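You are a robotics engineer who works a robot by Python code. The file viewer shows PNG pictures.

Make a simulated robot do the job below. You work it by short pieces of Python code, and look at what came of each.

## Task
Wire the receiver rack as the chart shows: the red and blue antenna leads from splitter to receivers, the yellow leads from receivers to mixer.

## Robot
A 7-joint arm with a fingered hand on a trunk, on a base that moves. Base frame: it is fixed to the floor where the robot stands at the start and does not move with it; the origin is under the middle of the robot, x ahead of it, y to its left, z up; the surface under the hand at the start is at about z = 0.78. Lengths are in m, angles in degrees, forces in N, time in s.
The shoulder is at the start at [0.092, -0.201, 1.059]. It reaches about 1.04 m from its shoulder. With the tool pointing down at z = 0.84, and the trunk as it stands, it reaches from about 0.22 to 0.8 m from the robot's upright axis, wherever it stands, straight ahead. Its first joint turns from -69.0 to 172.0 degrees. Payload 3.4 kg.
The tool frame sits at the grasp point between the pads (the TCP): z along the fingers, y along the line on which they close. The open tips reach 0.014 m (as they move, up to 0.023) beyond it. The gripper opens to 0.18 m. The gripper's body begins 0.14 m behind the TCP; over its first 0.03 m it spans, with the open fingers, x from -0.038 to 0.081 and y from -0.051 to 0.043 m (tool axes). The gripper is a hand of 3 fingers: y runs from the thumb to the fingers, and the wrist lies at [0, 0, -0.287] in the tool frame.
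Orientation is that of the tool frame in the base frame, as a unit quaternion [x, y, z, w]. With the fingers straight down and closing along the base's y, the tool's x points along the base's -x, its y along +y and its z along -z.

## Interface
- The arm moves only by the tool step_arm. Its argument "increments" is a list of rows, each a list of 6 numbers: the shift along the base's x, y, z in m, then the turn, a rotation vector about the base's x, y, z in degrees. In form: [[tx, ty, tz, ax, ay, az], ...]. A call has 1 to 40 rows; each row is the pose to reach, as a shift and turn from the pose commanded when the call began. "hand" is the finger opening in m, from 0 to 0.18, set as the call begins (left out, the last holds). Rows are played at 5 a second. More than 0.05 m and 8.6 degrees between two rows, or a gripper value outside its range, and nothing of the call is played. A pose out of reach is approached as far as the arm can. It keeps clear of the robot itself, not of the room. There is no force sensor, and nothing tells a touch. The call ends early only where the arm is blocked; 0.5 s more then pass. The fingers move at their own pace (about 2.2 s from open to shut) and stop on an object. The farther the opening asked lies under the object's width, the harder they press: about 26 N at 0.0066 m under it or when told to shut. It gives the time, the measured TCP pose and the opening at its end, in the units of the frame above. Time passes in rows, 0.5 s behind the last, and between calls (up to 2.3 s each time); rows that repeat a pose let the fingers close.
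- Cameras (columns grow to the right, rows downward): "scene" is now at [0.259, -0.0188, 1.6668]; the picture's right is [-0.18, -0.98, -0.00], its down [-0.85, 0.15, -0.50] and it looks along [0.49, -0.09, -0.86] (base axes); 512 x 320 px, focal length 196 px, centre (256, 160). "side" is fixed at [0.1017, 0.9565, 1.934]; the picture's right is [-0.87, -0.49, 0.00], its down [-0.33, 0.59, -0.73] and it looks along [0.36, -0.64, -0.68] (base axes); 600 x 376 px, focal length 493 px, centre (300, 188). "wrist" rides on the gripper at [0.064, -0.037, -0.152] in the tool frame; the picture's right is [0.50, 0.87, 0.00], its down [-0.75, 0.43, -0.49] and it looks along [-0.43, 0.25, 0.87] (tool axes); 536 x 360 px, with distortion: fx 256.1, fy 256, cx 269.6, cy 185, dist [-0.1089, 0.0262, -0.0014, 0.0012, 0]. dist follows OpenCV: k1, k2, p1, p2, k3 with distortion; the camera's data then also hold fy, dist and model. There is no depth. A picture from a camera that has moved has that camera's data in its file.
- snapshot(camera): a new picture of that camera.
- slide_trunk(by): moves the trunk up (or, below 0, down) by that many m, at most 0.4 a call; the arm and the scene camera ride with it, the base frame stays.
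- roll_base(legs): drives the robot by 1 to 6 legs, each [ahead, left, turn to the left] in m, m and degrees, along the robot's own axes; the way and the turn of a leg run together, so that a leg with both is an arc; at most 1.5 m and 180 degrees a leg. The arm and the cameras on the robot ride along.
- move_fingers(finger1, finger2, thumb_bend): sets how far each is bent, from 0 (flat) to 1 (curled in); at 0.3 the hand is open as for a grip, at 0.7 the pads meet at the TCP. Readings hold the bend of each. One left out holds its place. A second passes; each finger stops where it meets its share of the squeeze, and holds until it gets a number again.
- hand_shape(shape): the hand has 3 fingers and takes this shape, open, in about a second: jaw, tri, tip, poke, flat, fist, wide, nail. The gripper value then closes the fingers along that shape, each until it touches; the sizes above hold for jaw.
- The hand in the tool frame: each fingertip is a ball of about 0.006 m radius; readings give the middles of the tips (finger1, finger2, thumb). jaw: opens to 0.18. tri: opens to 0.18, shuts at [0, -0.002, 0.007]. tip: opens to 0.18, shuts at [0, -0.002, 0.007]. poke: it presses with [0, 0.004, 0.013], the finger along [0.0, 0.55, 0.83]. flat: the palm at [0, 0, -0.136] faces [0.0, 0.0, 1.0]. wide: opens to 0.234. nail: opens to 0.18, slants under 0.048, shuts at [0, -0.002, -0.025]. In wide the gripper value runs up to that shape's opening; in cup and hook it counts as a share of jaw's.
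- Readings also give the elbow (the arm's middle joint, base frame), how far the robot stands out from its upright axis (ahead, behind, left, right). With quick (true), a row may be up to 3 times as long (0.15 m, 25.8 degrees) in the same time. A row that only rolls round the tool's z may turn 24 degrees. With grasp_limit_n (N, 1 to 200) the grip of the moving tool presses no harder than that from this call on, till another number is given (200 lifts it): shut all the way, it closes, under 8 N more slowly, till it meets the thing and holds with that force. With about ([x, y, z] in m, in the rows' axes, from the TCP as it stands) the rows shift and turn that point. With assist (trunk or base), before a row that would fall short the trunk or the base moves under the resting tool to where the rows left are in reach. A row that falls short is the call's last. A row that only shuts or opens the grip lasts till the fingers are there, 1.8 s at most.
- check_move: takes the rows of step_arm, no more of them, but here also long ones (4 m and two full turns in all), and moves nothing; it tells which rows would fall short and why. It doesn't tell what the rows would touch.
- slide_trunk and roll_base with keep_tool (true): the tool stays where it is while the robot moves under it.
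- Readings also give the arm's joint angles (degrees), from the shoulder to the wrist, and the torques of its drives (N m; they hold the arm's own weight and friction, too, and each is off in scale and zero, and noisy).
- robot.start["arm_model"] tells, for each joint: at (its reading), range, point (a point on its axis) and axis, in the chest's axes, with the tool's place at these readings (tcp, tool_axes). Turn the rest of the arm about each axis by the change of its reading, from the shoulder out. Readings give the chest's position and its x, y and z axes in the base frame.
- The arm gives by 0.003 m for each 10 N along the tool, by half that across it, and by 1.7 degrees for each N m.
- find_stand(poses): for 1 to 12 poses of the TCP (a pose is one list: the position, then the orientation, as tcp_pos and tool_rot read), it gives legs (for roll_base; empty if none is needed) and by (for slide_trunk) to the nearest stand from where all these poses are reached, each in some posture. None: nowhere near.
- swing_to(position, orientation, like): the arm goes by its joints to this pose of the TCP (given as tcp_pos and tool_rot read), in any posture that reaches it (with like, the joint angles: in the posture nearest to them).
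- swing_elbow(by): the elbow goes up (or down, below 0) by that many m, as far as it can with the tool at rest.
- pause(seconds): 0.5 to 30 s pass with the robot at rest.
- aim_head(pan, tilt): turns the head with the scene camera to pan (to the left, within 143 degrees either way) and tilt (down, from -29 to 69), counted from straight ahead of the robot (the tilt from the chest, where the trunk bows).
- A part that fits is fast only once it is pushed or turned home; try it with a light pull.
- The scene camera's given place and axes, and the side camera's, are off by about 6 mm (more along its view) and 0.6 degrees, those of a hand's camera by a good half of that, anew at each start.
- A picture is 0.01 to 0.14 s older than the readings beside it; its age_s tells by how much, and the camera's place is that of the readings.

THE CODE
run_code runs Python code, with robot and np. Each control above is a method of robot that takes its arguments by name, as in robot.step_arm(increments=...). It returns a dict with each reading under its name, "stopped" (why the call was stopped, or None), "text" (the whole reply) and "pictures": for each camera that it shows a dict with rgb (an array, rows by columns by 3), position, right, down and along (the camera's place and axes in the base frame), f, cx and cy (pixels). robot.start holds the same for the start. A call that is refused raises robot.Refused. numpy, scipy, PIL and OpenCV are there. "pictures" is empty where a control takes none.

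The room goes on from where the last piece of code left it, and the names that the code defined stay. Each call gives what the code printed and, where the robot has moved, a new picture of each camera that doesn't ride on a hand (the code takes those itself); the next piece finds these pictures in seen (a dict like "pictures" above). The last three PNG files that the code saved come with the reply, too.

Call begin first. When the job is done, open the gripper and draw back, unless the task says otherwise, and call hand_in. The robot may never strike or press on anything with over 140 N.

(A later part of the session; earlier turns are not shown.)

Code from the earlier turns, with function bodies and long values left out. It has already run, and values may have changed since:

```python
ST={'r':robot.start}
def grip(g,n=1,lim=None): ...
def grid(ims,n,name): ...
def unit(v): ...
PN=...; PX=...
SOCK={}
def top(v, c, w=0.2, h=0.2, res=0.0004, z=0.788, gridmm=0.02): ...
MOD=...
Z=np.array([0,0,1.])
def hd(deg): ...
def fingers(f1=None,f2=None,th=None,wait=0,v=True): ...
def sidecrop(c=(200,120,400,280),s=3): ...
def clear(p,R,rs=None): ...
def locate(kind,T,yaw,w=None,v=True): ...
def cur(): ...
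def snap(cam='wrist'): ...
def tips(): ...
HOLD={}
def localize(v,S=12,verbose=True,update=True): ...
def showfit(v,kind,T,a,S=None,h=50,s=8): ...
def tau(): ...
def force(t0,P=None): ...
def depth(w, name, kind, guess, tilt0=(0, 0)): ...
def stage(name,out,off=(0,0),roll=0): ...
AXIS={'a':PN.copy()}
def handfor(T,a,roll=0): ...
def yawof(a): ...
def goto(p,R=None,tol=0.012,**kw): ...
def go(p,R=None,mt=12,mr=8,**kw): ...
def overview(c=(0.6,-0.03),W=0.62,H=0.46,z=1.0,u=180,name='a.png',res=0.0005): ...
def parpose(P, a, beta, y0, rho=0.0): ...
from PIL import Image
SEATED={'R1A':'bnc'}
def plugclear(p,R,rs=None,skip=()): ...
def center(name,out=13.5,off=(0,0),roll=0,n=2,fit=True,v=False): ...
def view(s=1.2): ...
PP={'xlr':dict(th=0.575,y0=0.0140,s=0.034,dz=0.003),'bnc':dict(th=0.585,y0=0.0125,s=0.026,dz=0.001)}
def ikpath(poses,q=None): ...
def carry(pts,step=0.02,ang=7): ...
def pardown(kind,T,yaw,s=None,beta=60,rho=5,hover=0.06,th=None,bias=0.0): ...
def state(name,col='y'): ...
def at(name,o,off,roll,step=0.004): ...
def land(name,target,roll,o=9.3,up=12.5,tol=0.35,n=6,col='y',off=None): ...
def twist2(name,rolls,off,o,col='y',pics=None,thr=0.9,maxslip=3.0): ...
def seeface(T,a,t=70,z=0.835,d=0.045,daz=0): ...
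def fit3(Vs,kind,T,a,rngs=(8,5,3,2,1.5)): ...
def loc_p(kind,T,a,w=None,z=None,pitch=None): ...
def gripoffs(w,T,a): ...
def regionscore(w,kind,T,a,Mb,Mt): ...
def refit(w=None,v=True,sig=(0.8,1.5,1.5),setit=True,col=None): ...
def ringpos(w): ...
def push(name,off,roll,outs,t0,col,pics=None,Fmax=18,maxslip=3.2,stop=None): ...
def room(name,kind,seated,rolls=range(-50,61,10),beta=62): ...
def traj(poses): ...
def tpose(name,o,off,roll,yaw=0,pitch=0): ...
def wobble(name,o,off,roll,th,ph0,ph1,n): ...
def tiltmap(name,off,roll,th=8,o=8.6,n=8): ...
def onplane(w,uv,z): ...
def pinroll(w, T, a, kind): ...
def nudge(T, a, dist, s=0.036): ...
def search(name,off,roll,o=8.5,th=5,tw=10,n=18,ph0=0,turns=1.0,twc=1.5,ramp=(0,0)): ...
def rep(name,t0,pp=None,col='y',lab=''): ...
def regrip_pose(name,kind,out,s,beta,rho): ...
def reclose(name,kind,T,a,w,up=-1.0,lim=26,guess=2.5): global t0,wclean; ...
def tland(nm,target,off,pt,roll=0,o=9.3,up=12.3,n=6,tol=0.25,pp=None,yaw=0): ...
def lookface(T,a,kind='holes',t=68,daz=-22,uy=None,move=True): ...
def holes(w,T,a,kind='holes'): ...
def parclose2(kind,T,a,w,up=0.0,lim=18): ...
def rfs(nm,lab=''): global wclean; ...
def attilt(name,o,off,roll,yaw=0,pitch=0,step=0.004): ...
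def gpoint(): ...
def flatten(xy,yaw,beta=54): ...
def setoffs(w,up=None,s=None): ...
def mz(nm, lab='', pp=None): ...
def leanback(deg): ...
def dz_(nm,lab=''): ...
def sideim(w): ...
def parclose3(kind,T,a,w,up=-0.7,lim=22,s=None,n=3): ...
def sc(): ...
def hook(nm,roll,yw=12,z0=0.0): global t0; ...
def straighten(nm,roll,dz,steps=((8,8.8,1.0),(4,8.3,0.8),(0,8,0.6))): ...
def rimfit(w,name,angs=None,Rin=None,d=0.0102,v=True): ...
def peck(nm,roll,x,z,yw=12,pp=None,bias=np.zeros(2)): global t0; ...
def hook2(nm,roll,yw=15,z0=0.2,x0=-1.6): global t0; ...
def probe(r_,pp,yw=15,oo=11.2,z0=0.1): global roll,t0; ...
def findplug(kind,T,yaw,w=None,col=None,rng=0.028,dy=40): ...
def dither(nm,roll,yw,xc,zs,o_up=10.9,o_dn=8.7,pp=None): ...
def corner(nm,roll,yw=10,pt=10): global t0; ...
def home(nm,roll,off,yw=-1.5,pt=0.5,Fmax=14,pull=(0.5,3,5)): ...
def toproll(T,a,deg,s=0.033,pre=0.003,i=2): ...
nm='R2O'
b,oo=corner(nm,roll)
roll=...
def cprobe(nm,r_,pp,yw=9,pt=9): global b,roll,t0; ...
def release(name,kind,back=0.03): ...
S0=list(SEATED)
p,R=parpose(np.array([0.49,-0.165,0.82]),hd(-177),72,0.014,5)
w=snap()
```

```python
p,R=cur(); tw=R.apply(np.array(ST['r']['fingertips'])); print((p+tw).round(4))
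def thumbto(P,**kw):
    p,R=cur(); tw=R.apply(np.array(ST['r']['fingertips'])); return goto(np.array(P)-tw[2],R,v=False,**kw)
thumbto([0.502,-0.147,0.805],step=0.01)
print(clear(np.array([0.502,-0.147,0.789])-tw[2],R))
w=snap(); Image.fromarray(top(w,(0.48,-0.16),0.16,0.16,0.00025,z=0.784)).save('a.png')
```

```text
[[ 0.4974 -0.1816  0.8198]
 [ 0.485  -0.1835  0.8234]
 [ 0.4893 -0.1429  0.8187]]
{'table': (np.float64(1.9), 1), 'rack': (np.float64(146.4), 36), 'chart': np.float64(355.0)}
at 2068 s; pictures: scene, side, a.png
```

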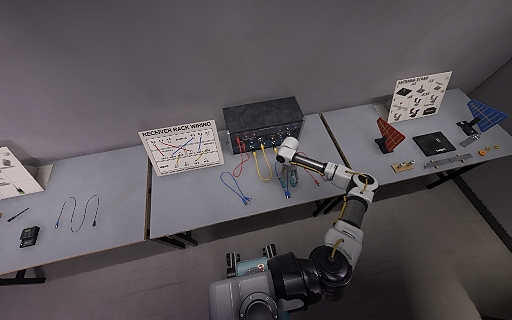

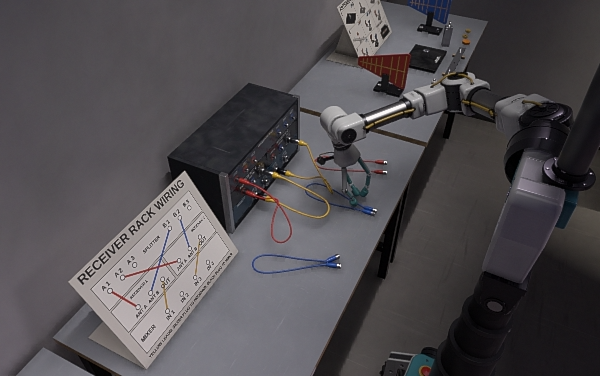

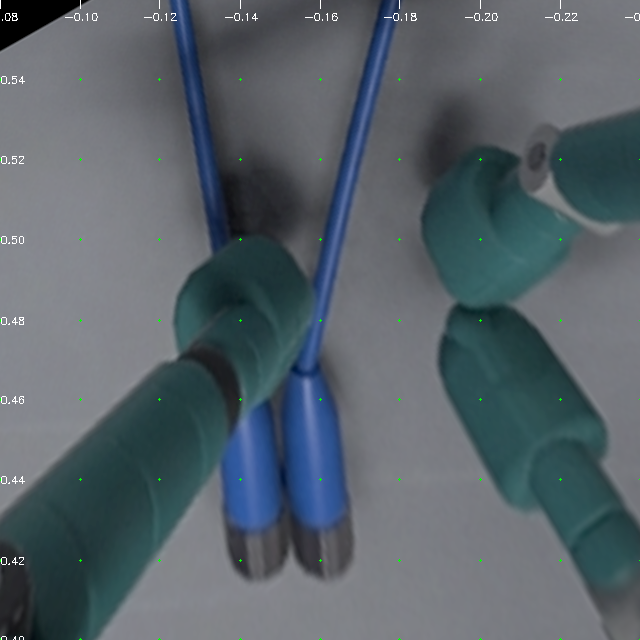

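```python
t0=tau()
thumbto([0.504,-0.151,0.794],step=0.004); print(force(t0).round(1))
thumbto([0.504,-0.151,0.7885],step=0.002); print(force(t0).round(1),tips())
w1=snap()
thumbto([0.492,-0.172,0.7885],step=0.003); print(force(t0).round(1),tips())
w2=snap()
grid([top(w,(0.48,-0.16),0.16,0.16,0.0003,z=0.786) for w in (w1,w2)],2,'a.png')
```

```text
[ 0.   0.2 -0.3]
[ 0.1 -0.2  0. ] [[6.6, 2.8, 6.8], [-6.3, 4.4, 7.4], [0.1, -36.2, 6.5]]
[-0.6  0.8 -0.7] [[6.6, 2.8, 6.8], [-6.3, 4.4, 7.4], [0.6, -36.6, 8.0]]
at 2073 s; pictures: scene, side, a.png
```

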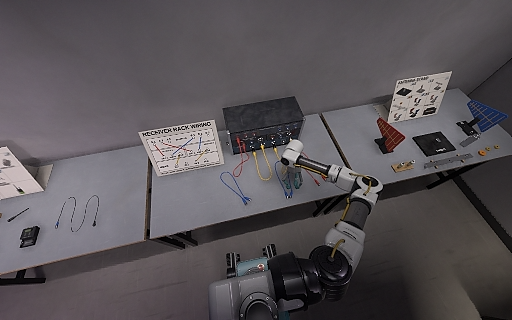

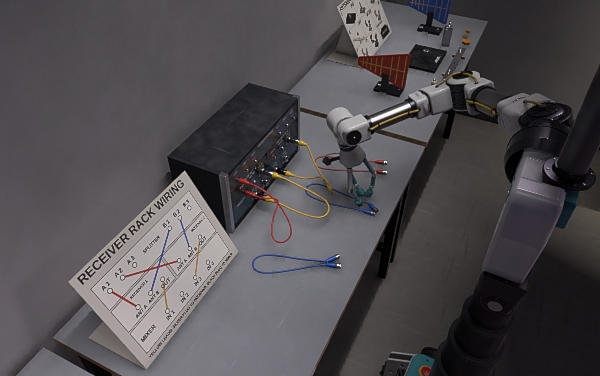

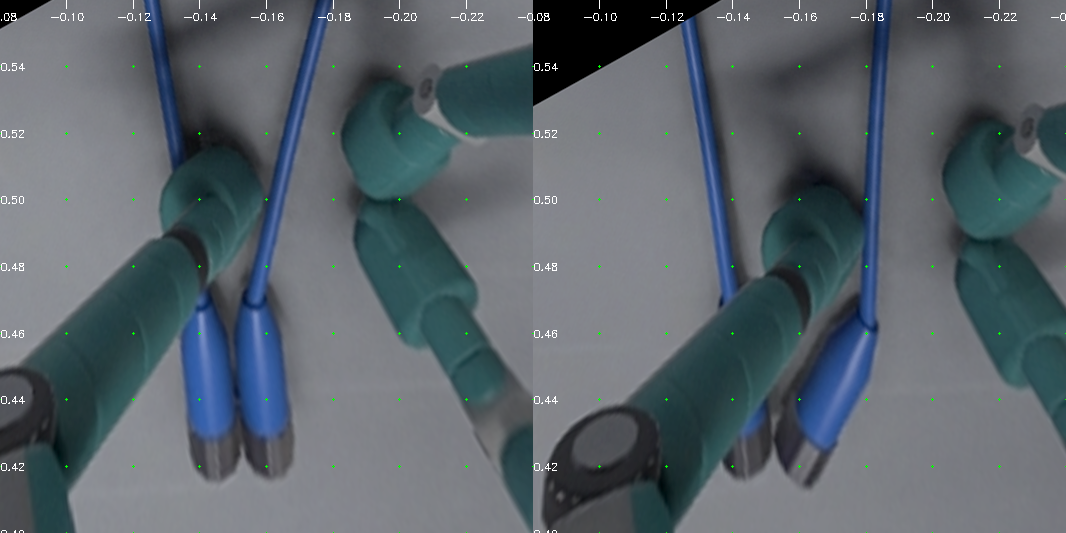

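```python
thumbto([0.468,-0.174,0.7895],step=0.003); print(force(t0).round(1),tips())
w1=snap()
thumbto([0.447,-0.183,0.7895],step=0.003); print(force(t0).round(1),tips())
w2=snap()
grid([top(w,(0.46,-0.17),0.16,0.16,0.0003,z=0.787) for w in (w1,w2)],2,'a.png')
```

```text
[-0.5  0.3 -1.2] [[6.6, 2.8, 6.8], [-6.3, 4.4, 7.4], [0.3, -35.1, 6.7]]
[-1.   0.4 -1.9] [[6.6, 2.8, 6.8], [-6.3, 4.4, 7.4], [0.0, -35.8, 6.6]]
at 2077 s; pictures: scene, side, a.png
```

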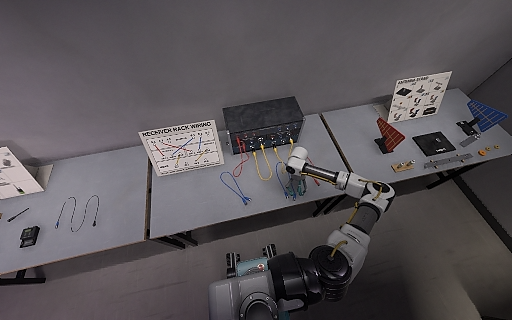

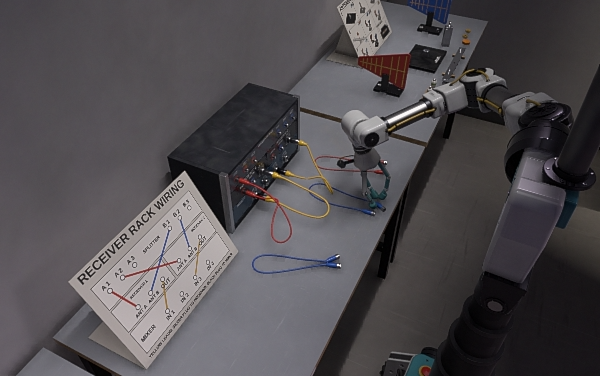

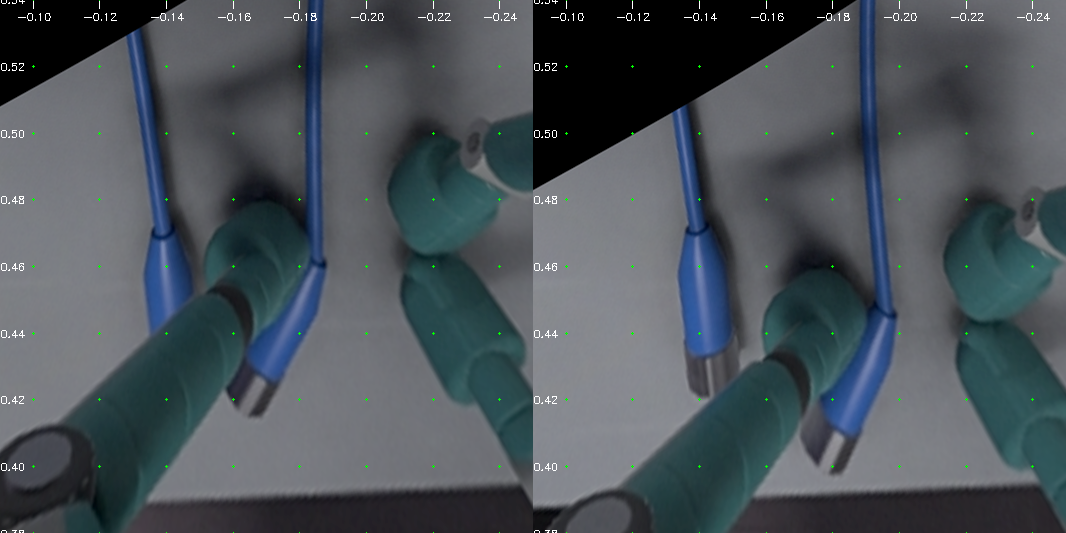

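```python
thumbto([0.449,-0.178,0.7895],step=0.004)
thumbto([0.449,-0.178,0.815],step=0.008)
thumbto([0.408,-0.160,0.815],step=0.012)
w1=snap()
T,a,w=locate('bnc',[0.403,-0.177],155,w=w1)
grid([top(w,(0.44,-0.17),0.16,0.16,0.0003,z=0.787),showfit(w,'bnc',T,a,None,50,5)],2,'a.png')
```

```text
bnc tip [ 0.4094 -0.1746  0.7875] yaw 155.2 e 0.16
at 2080 s; pictures: scene, side, a.png
```

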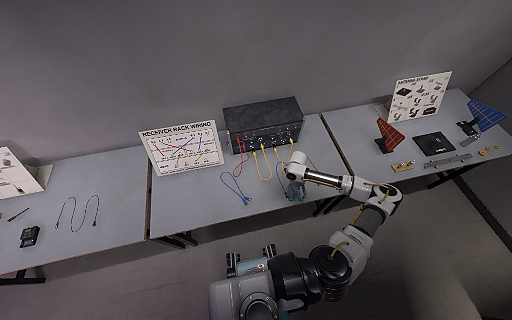

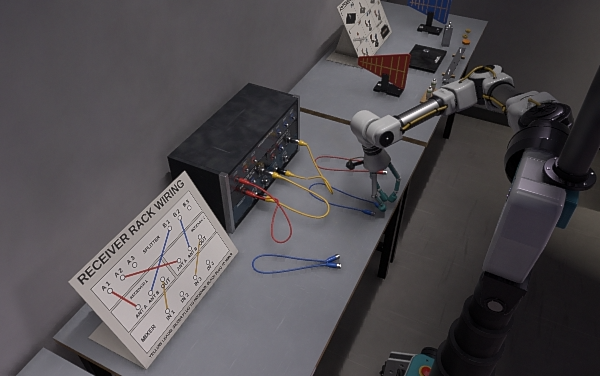

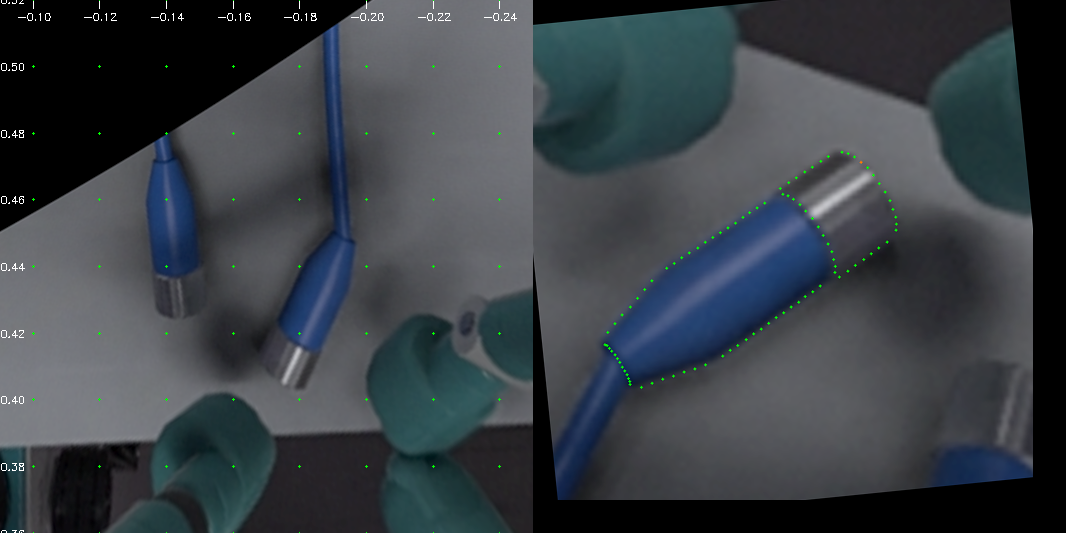

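```python
thumbto([0.414,-0.159,0.80],step=0.006); t0=tau()
thumbto([0.414,-0.159,0.7890],step=0.003); print(force(t0).round(1))
thumbto([0.422,-0.175,0.7890],step=0.003); w1=snap()
thumbto([0.423,-0.197,0.7890],step=0.003); w2=snap(); print(force(t0).round(1))
grid([top(w,(0.44,-0.18),0.16,0.16,0.0003,z=0.787) for w in (w1,w2)],2,'a.png')
```

```text
[-0.2  0.3  0.3]
[-0.3  0.1  1.2]
at 2087 s; pictures: scene, side, a.png
```

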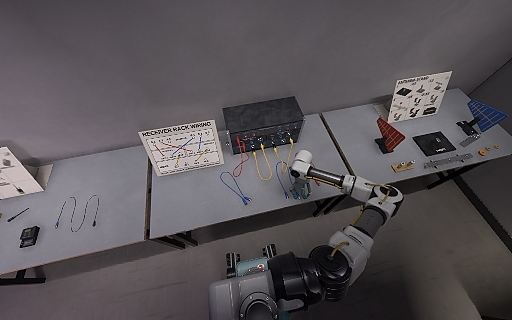

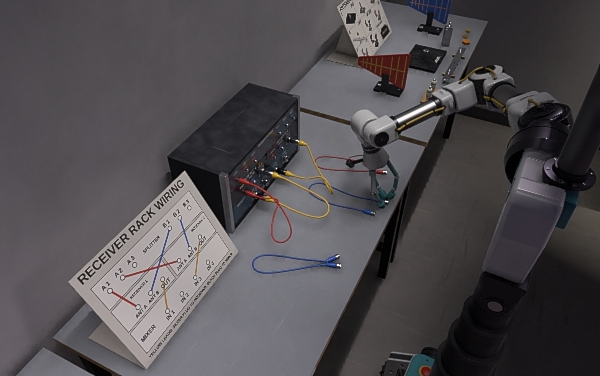

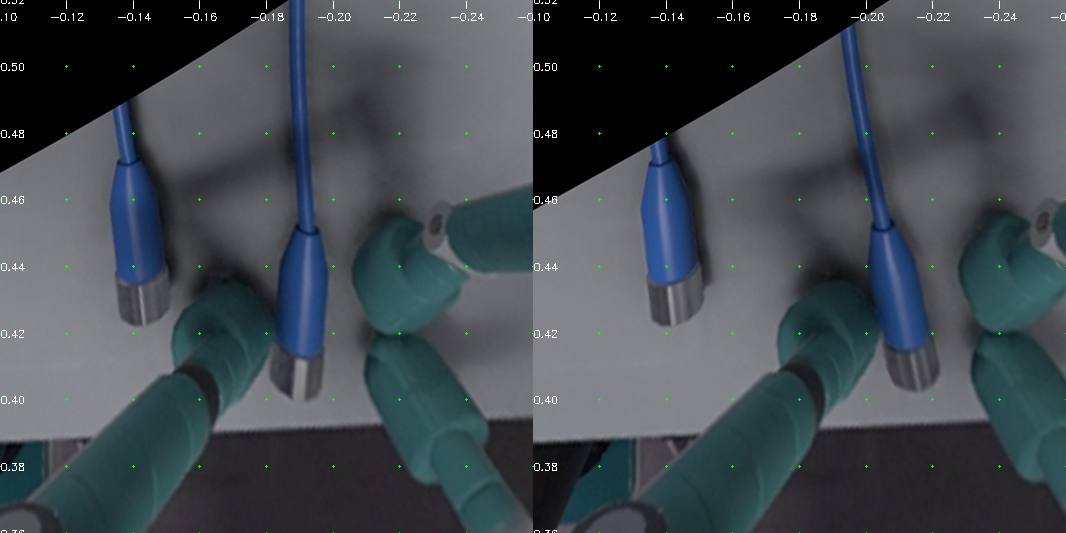

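```python
thumbto([0.423,-0.206,0.7890],step=0.003)
thumbto([0.423,-0.201,0.7890],step=0.003)
thumbto([0.43,-0.201,0.82],step=0.008)
T,a,w=locate('bnc',[0.411,-0.226],-160)
Image.fromarray(showfit(w,'bnc',T,a,None,50,5)).save('a.png')
y=yawof(a)
ps=[parpose(T-a*0.024+Z*0.06,a,62,0.0125,5),parpose(T-a*0.024,a,62,0.0125,5),parpose([0.44,-0.27,0.86],hd(-140),62,0.0125,5),parpose([0.44,-0.36,0.88],hd(-110),62,0.0125,5),parpose([0.47,-0.45,0.9],hd(-80),62,0.0125,5),parpose([0.56,-0.42,0.93],hd(-30),62,0.0125,5),parpose([0.66,-0.3,0.96],hd(0),62,0.0125,0),parpose(SOCK['R2B']-PN*0.06,PN,62,0.0105,-20),parpose(SOCK['R2B']-PN*0.02,PN,62,0.0105,-20)]
for r in ikpath(ps): print(r)
```

```text
bnc tip [ 0.412  -0.2226  0.7875] yaw -165.6 e 0.16
([66.0, 55.0, -83.0, 105.0, 86.0, -106.0, 128.0], np.float64(0.0))
([62.0, 53.0, -86.0, 99.0, 81.0, -101.0, 126.0], np.float64(0.0))
([68.0, 59.0, -88.0, 111.0, 75.0, -107.0, 105.0], np.float64(0.0))
([70.0, 72.0, -92.0, 120.0, 59.0, -99.0, 73.0], np.float64(0.0))
([70.0, 84.0, -94.0, 120.0, 48.0, -81.0, 37.0], np.float64(0.0))
([73.0, 88.0, -92.0, 117.0, 53.0, -57.0, -16.0], np.float64(0.0))
([79.0, 73.0, -90.0, 111.0, 63.0, -60.0, -44.0], np.float64(0.0))
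([75.0, 45.0, -98.0, 97.0, 41.0, -73.0, -32.0], np.float64(0.0))
([76.0, 40.0, -98.0, 87.0, 43.0, -70.0, -36.0], np.float64(0.0001))
at 2090 s; pictures: scene, side, a.png
```

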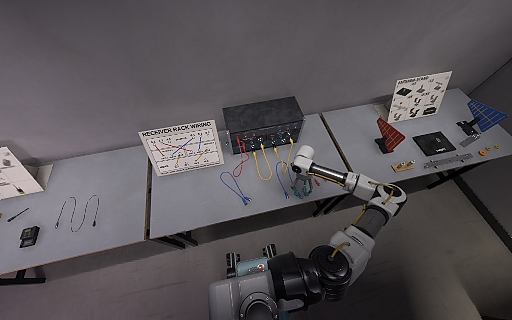

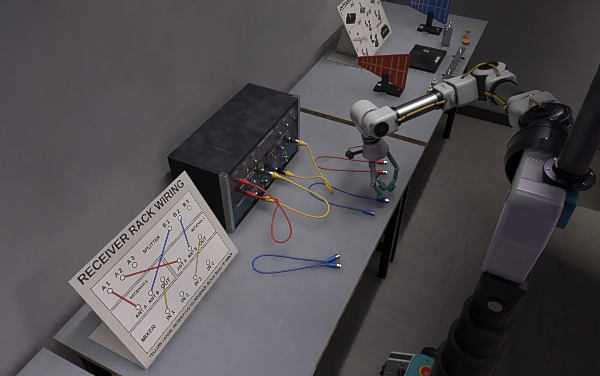

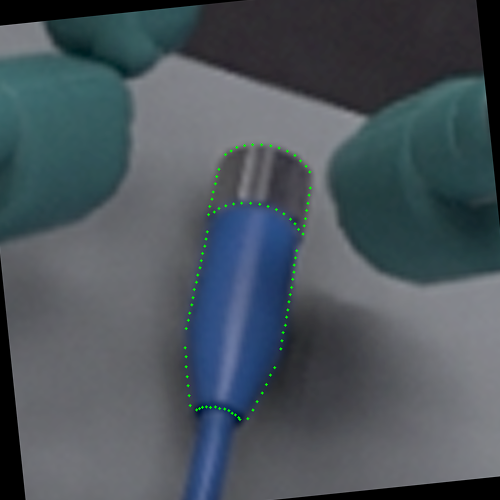

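```python
HOLD['col']='b'
T,a,w=pardown('bnc',T,yawof(a),beta=62)
Image.fromarray(showfit(w,'bnc',T,a,None,60,6)).save('a.png')
```

```text
bend [0.7, 0.7, 0.58] tips mm [[6.6, 2.8, 6.8], [-6.3, 4.4, 7.4], [0.1, -33.3, 7.0]] gap 0.0216 
bnc tip [ 0.4127 -0.2228  0.7875] yaw -165.7 e 0.14
bnc tip [ 0.413  -0.2223  0.7875] yaw -165.7 e 0.11
touch at dz 0.0 F -2.5 [False False False] [[6.6, 2.8, 6.8], [-6.3, 4.4, 7.4], [0.1, -33.3, 7.0]]
bnc tip [ 0.4116 -0.2228  0.7875] yaw -165.5 e 0.11
tips rel. plug (s,right,up): [[31.3, -16.5, 0.5], [19.6, -17.6, 6.2], [25.7, 21.8, 0.4]]
at 2099 s; pictures: scene, side, a.png
```

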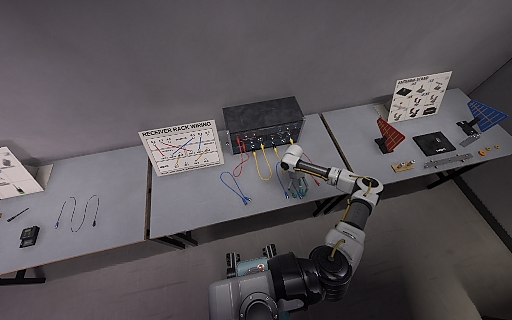

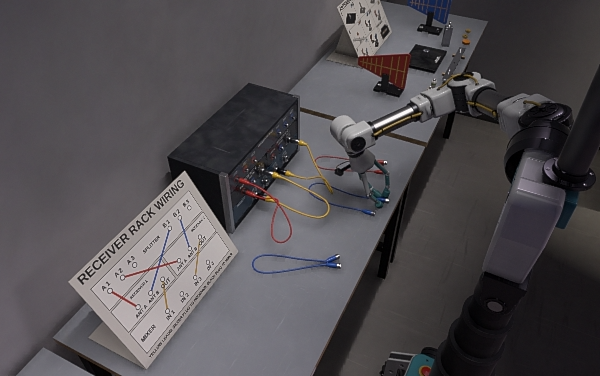

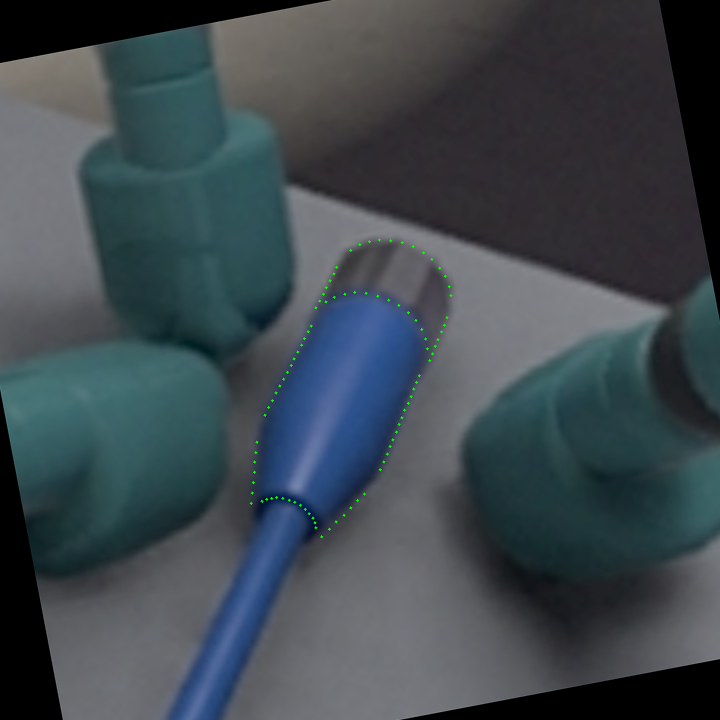

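```python
T,a,w=parclose3('bnc',T,a,w,up=-1.0,lim=18,s=24)
Image.fromarray(showfit(w,'bnc',T,a,None,60,6)).save('a.png')
```

```text
tips rel. plug (s,right,up): [[31.3, -16.5, 0.5], [19.6, -17.6, 6.2], [25.7, 21.8, 0.4]]
shift right 4.5 up -0.8 fwd 1.6
tips rel. plug (s,right,up): [[29.1, -12.6, -0.3], [17.4, -13.7, 5.3], [23.9, 22.1, -0.6]]
shift right 0.7 up 0.1 fwd -0.4
tips rel. plug (s,right,up): [[30.1, -14.1, -0.3], [18.5, -16.1, 5.4], [21.8, 16.6, -1.4]]
shift right 2.6 up 0.4 fwd -0.9
tips rel. plug (s,right,up): [[28.2, -13.6, 0.4], [17.9, -14.1, 5.7], [21.0, 21.5, -0.5]]
[[3.7, 0.7, 6.7], [-4.4, 0.6, 7.1], [0.6, -20.4, 6.1]]
bnc tip [ 0.4115 -0.218   0.7875] yaw -169.8 e 0.34
moved right -0.6
tips rel. plug (s,right,up): [[28.2, -9.7, 1.3], [20.8, -9.9, 4.8], [24.2, 11.2, 1.5]]
hold table [-20.4 -11.1  19.8] [-0.884 -0.072  0.463] offs [-0.5 -2.3 24.4]
refit lat -0.2 up -2.3 s 24.5 dyaw -0.5 dpitch 0.2 | edge-vs-region 1.1 [-20.4 -10.9  19.9] [-0.885 -0.063  0.461]
at 2105 s; pictures: scene, side, a.png
```

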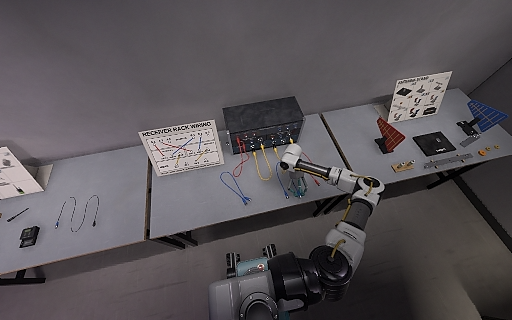

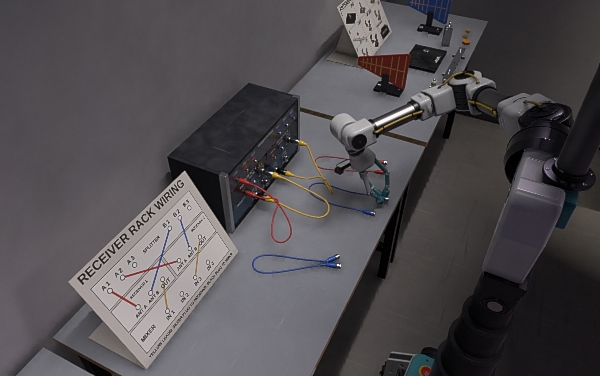

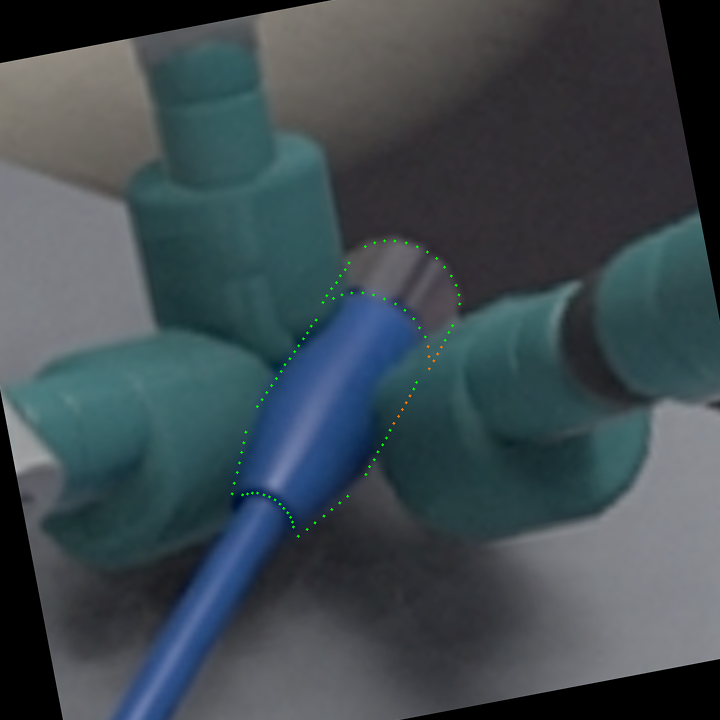

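```python
carry([([0.455,-0.235,0.825],-150),([0.45,-0.29,0.83],-125)],step=0.012,ang=5)
T,a,w=refit(sig=(0.5,0.5,0.6))
grid([showfit(w,'bnc',T,a,None,60,4),sidecrop((250,130,430,250),4)],2,'a.png')
```

```text
refit lat -0.4 up -2.6 s 24.6 dyaw 0.4 dpitch 0.3 | edge-vs-region 0.4 [-20.4 -11.   20.1] [-0.887 -0.07   0.456]
at 2109 s; pictures: scene, side, a.png
```

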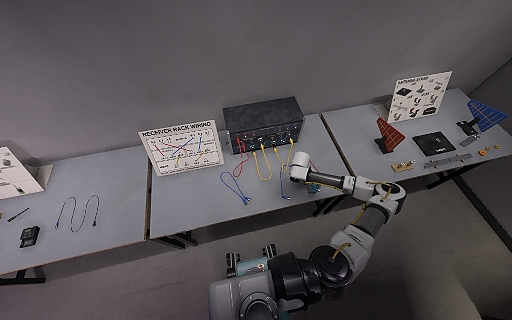

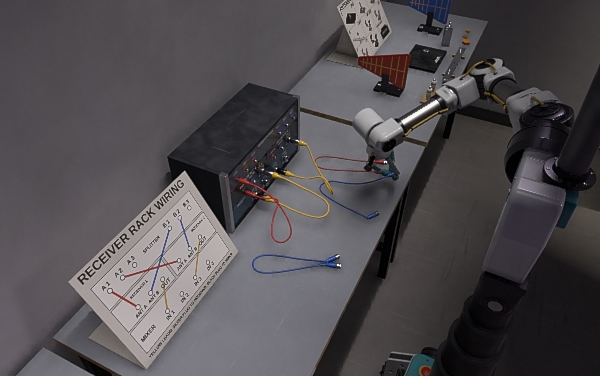

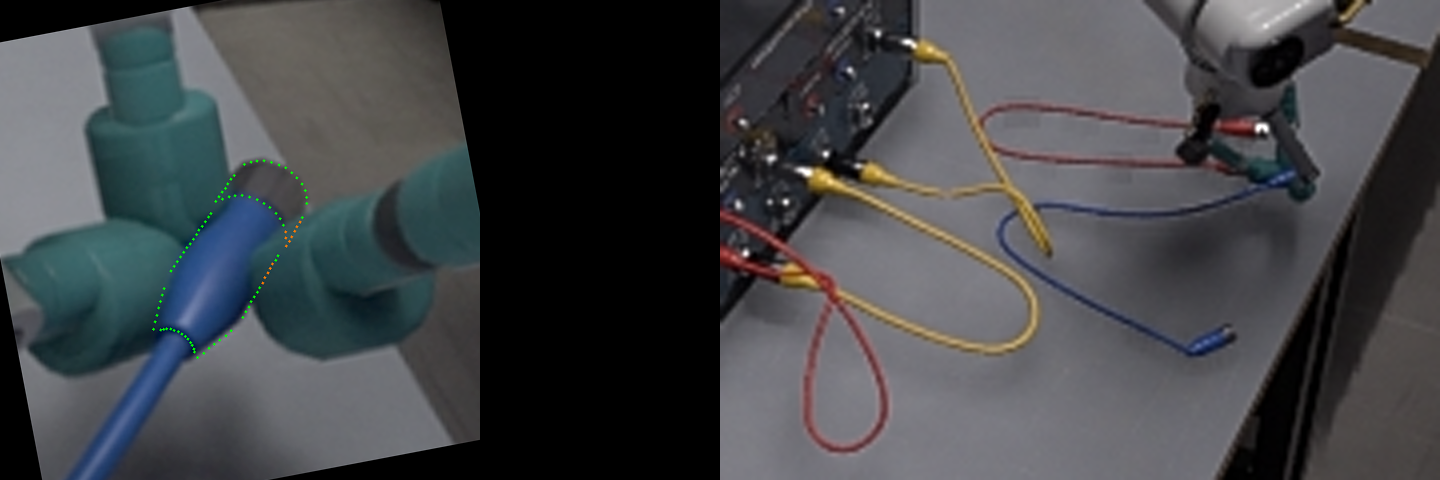

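```python
carry([([0.455,-0.37,0.84],-100),([0.48,-0.45,0.85],-80)],step=0.012,ang=5)
T,a,w=refit(sig=(0.5,0.5,0.6))
grid([showfit(w,'bnc',T,a,None,60,4),sidecrop((250,110,430,250),4)],2,'a.png')
```

```text
refit lat -0.1 up -3.0 s 24.4 dyaw 0.3 dpitch 0.7 | edge-vs-region 1.0 [-20.6 -11.1  20.2] [-0.893 -0.075  0.445]
at 2113 s; pictures: scene, side, a.png
```

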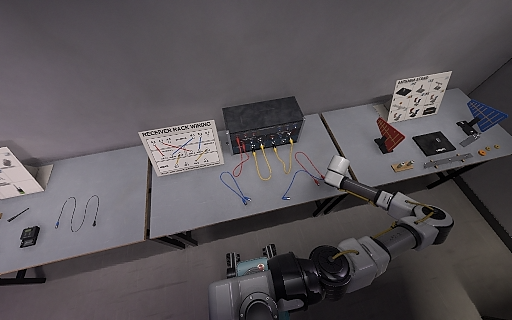

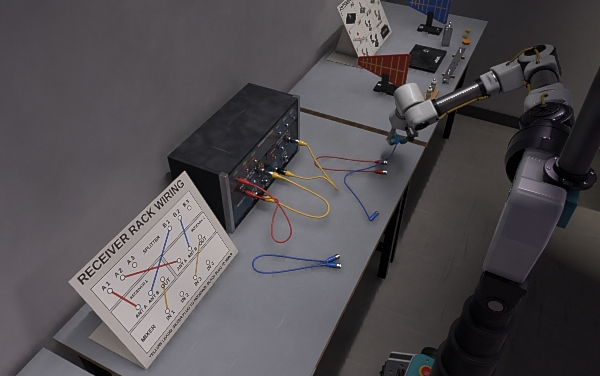

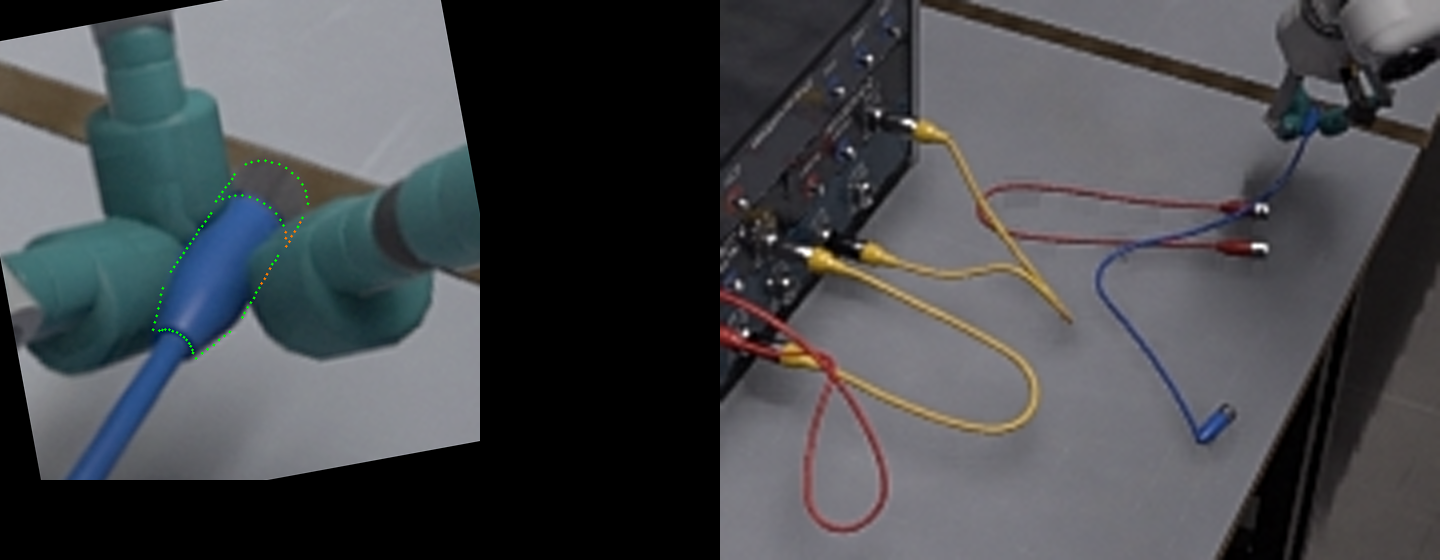

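```python
carry([([0.53,-0.44,0.875],-50),([0.59,-0.38,0.905],-22)],step=0.012,ang=5)
T,a,w=refit(sig=(0.5,0.5,0.6)); i1=sidecrop((250,110,430,250),4)
carry([([0.65,-0.29,0.935],-3)],step=0.012,ang=5)
T,a,w=refit(sig=(0.5,0.5,0.6))
grid([showfit(w,'bnc',T,a,None,60,4),i1,view(1.2),sidecrop((250,110,430,250),4)],2,'a.png')
```

```text
refit lat -0.2 up -3.2 s 24.5 dyaw -0.3 dpitch 0.9 | edge-vs-region 0.2 [-20.8 -10.8  20.1] [-0.899 -0.068  0.432]
refit lat -0.3 up -3.6 s 24.8 dyaw 0.3 dpitch -0.9 | edge-vs-region 0.8 [-20.5 -11.2  20.7] [-0.893 -0.075  0.444]
at 2119 s; pictures: scene, side, a.png
```

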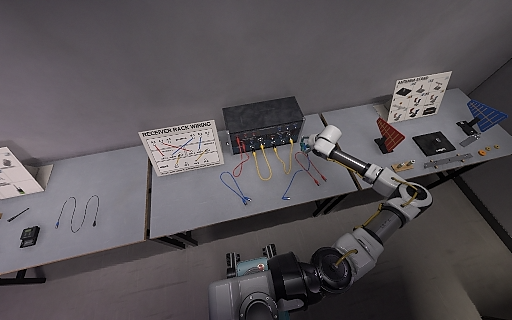

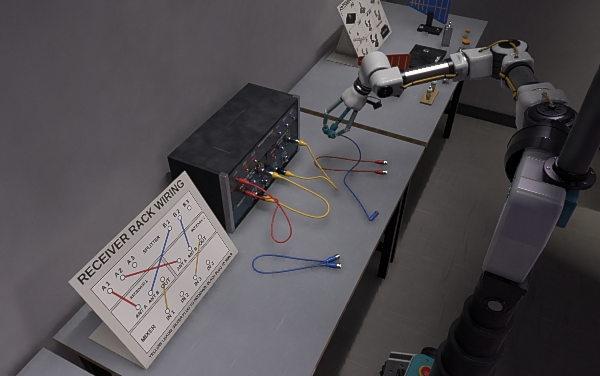

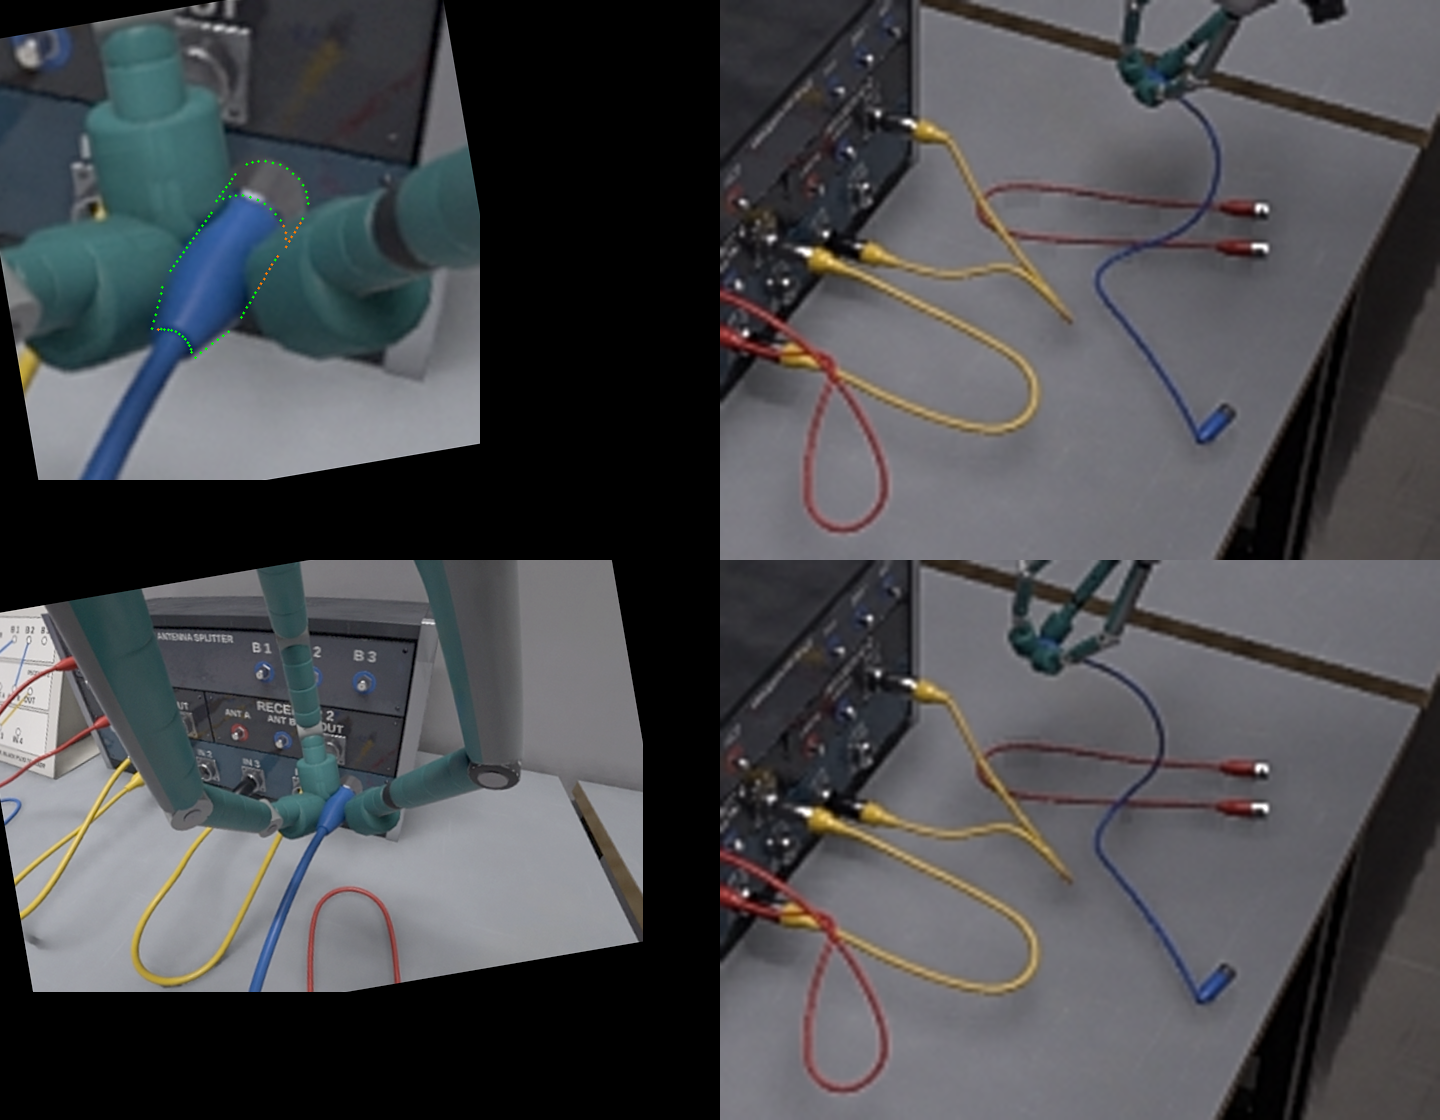

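```python
HOLD['T']=np.array([-0.0205,-0.0111,0.0200]); HOLD['a']=unit(np.array([-0.887,-0.072,0.456]))
carry([([0.68,-0.20,0.935],2.6)],step=0.012,ang=5)
w=localize(snap(),S=25)
nm='R2B'; roll=-15
p,R=handfor(SOCK[nm]-PN*0.05+Z*0.015,PN,roll); print(plugclear(p,R),clear(p,R)); go(p,R,step=0.01,ang=4,v=False)
w=localize(snap(),S=25)
p,R=handfor(SOCK[nm]+PN*0.001,PN,roll); print(plugclear(p,R),clear(p,R))
w=stage(nm,28,roll=roll); T,a,w=refit(w,sig=(0.5,0.25,0.4))
grid([showfit(w,'bnc',T,a,SOCK[nm],60,6),view(1.3)],2,'a.png')
```

```text
labels 19 dp [ 0.6  0.8 -0.6] dr [-0.03 -0.05 -0.02] rms 0.04
{'R1A': (np.float64(203.2), 15), 'A1': (np.float64(212.2), 17), 'IN1': (np.float64(166.8), 2), 'R1O': (np.float64(96.9), 13), 'IN3': (np.float64(64.8), 1), 'R2O': (np.float64(25.5), 24)} {'table': (np.float64(112.5), 1), 'rack': (np.float64(55.3), 13), 'chart': np.float64(353.0)}
labels 15 dp [-0.3 -0.2  0.5] dr [-0.09 -0.04  0.1 ] rms 0.04
{'R1A': (np.float64(195.9), 17), 'A1': (np.float64(206.1), 33), 'IN1': (np.float64(159.1), 2), 'R1O': (np.float64(91.5), 14), 'IN3': (np.float64(48.6), 2), 'R2O': (np.float64(16.5), 24)} {'table': (np.float64(97.2), 1), 'rack': (np.float64(4.3), 13), 'chart': np.float64(338.7)}
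refit lat -0.9 up -2.5 s 24.3 dyaw -0.2 dpitch -0.5 | edge-vs-region 1.0 [-19.9 -10.8  20.1] [-0.883 -0.07   0.463]
at 2125 s; pictures: scene, side, a.png
```

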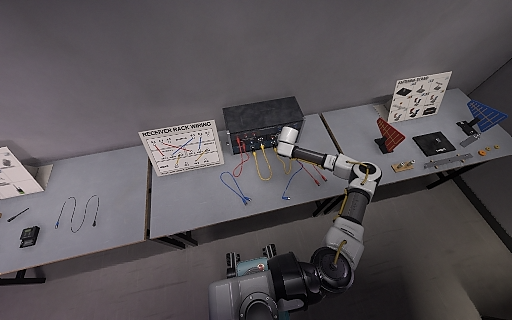

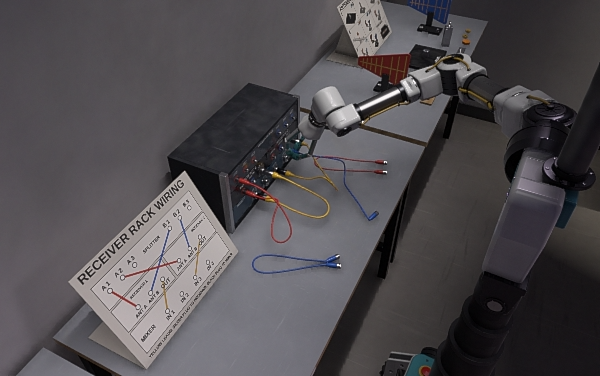

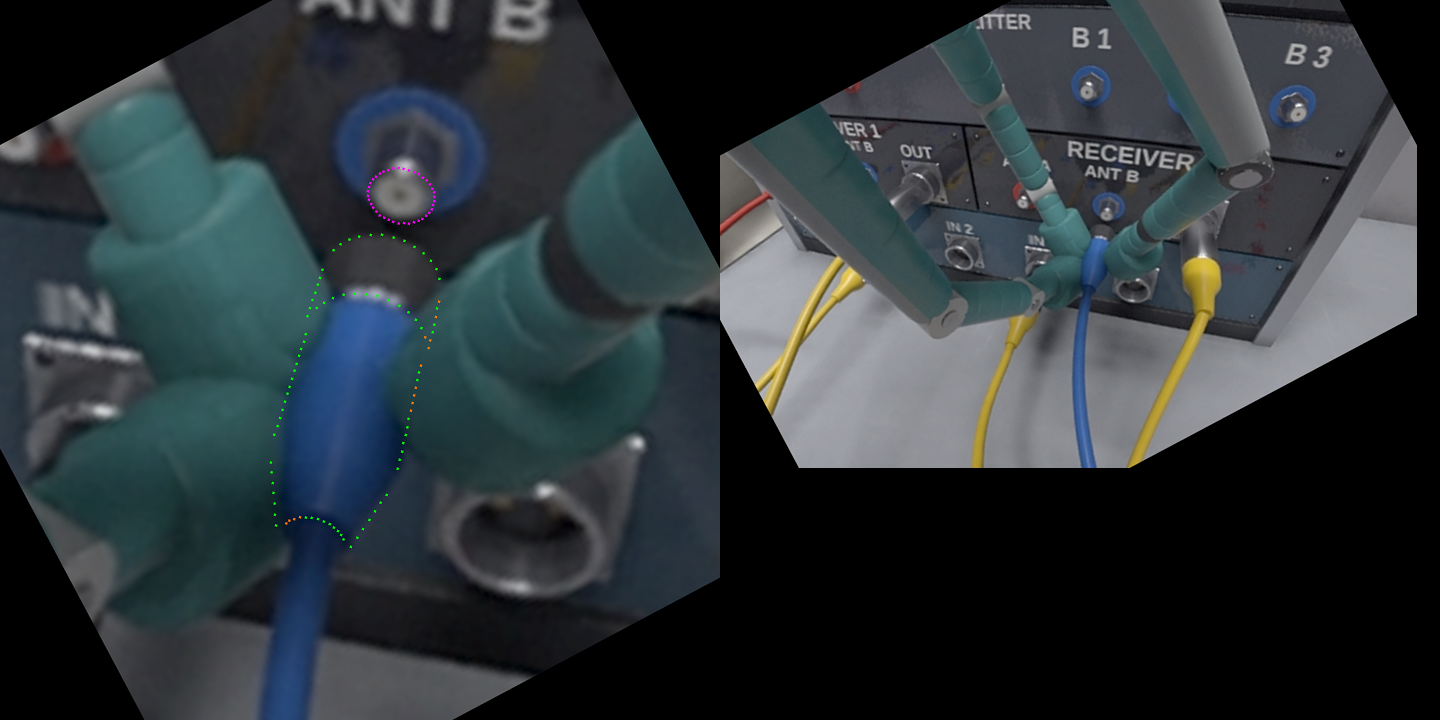

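```python
HOLD['T']=np.array([-0.0203,-0.0110,0.0200]); HOLD['a']=unit(np.array([-0.885,-0.071,0.46]))
w=stage(nm,15,roll=roll); w=center(nm,14,roll=roll,fit=False); wclean=w
T,a,w=refit(w,sig=(0.5,0.25,0.4),setit=False); i1=showfit(w,'bnc',T,a,SOCK[nm],60,6)
t0=tau()
off,w,h,sl,ok=land(nm,[0,0],roll,o=10.5,up=13,tol=.55,col='b'); print(ok,force(t0).round(1))
grid([i1,showfit(w,'bnc',w['tcp']+w['R'].apply(HOLD['T']),w['R'].apply(HOLD['a']),SOCK[nm],60,6)],2,'a.png')
```

```text
refit lat -0.7 up -2.4 s 24.3 dyaw 0.4 dpitch 3.0 | edge-vs-region 1.2 [-20.3 -11.   20. ] [-0.885 -0.071  0.46 ]
land off [0. 0.] hand [11.3  0.2 -0.2] slip [ 0.  -0.1]
True [ 0.6  0.2 -0.5]
at 2130 s; pictures: scene, side, a.png
```

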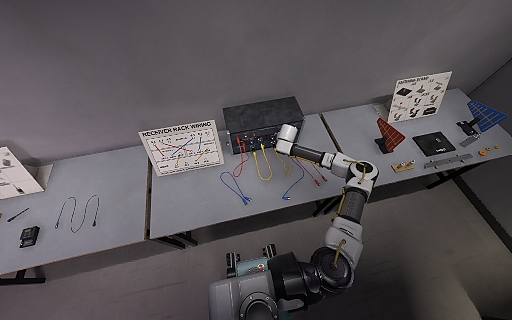

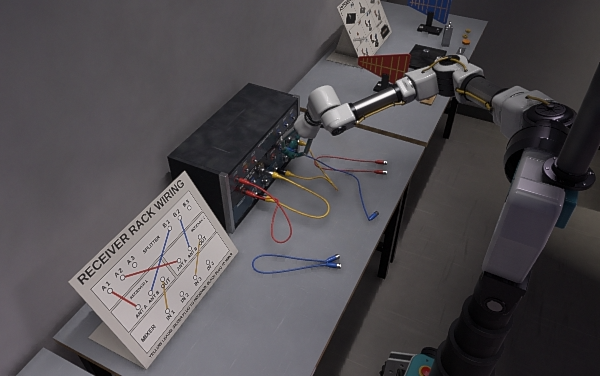

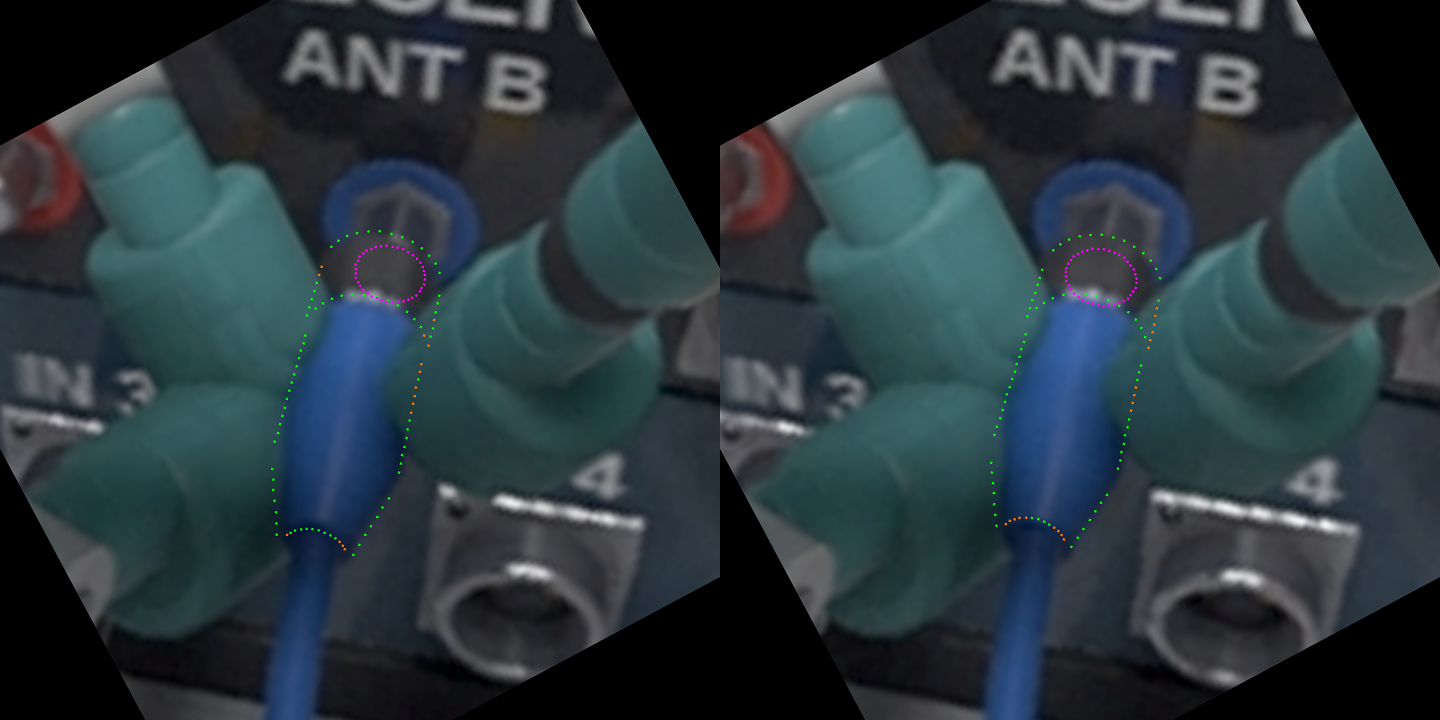

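```python
pp=[]; t0=tau()
log=push(nm,off,roll,[8.5,6.5,4.5],t0,'b',pics=pp,Fmax=7)
grid([showfit(w,'bnc',w['tcp']+w['R'].apply(HOLD['T']),w['R'].apply(HOLD['a']),SOCK[nm],50,5) for w in pp],3,'a.png')
```

```text
cmd 8.5 F [ 0.7  0.3 -0.3] hand [ 9.2  0.5 -0.8] slip [ 0.  -0.2] out 9.2
cmd 6.5 F [2.3 0.6 0.3] hand [ 7.5  0.9 -0.5] slip [ 0.2 -0.3] out 7.7
cmd 4.5 F [2.3 0.8 1.2] hand [ 6.3  1.1 -0.3] slip [1.2 0.4] out 7.4
at 2132 s; pictures: scene, side, a.png
```

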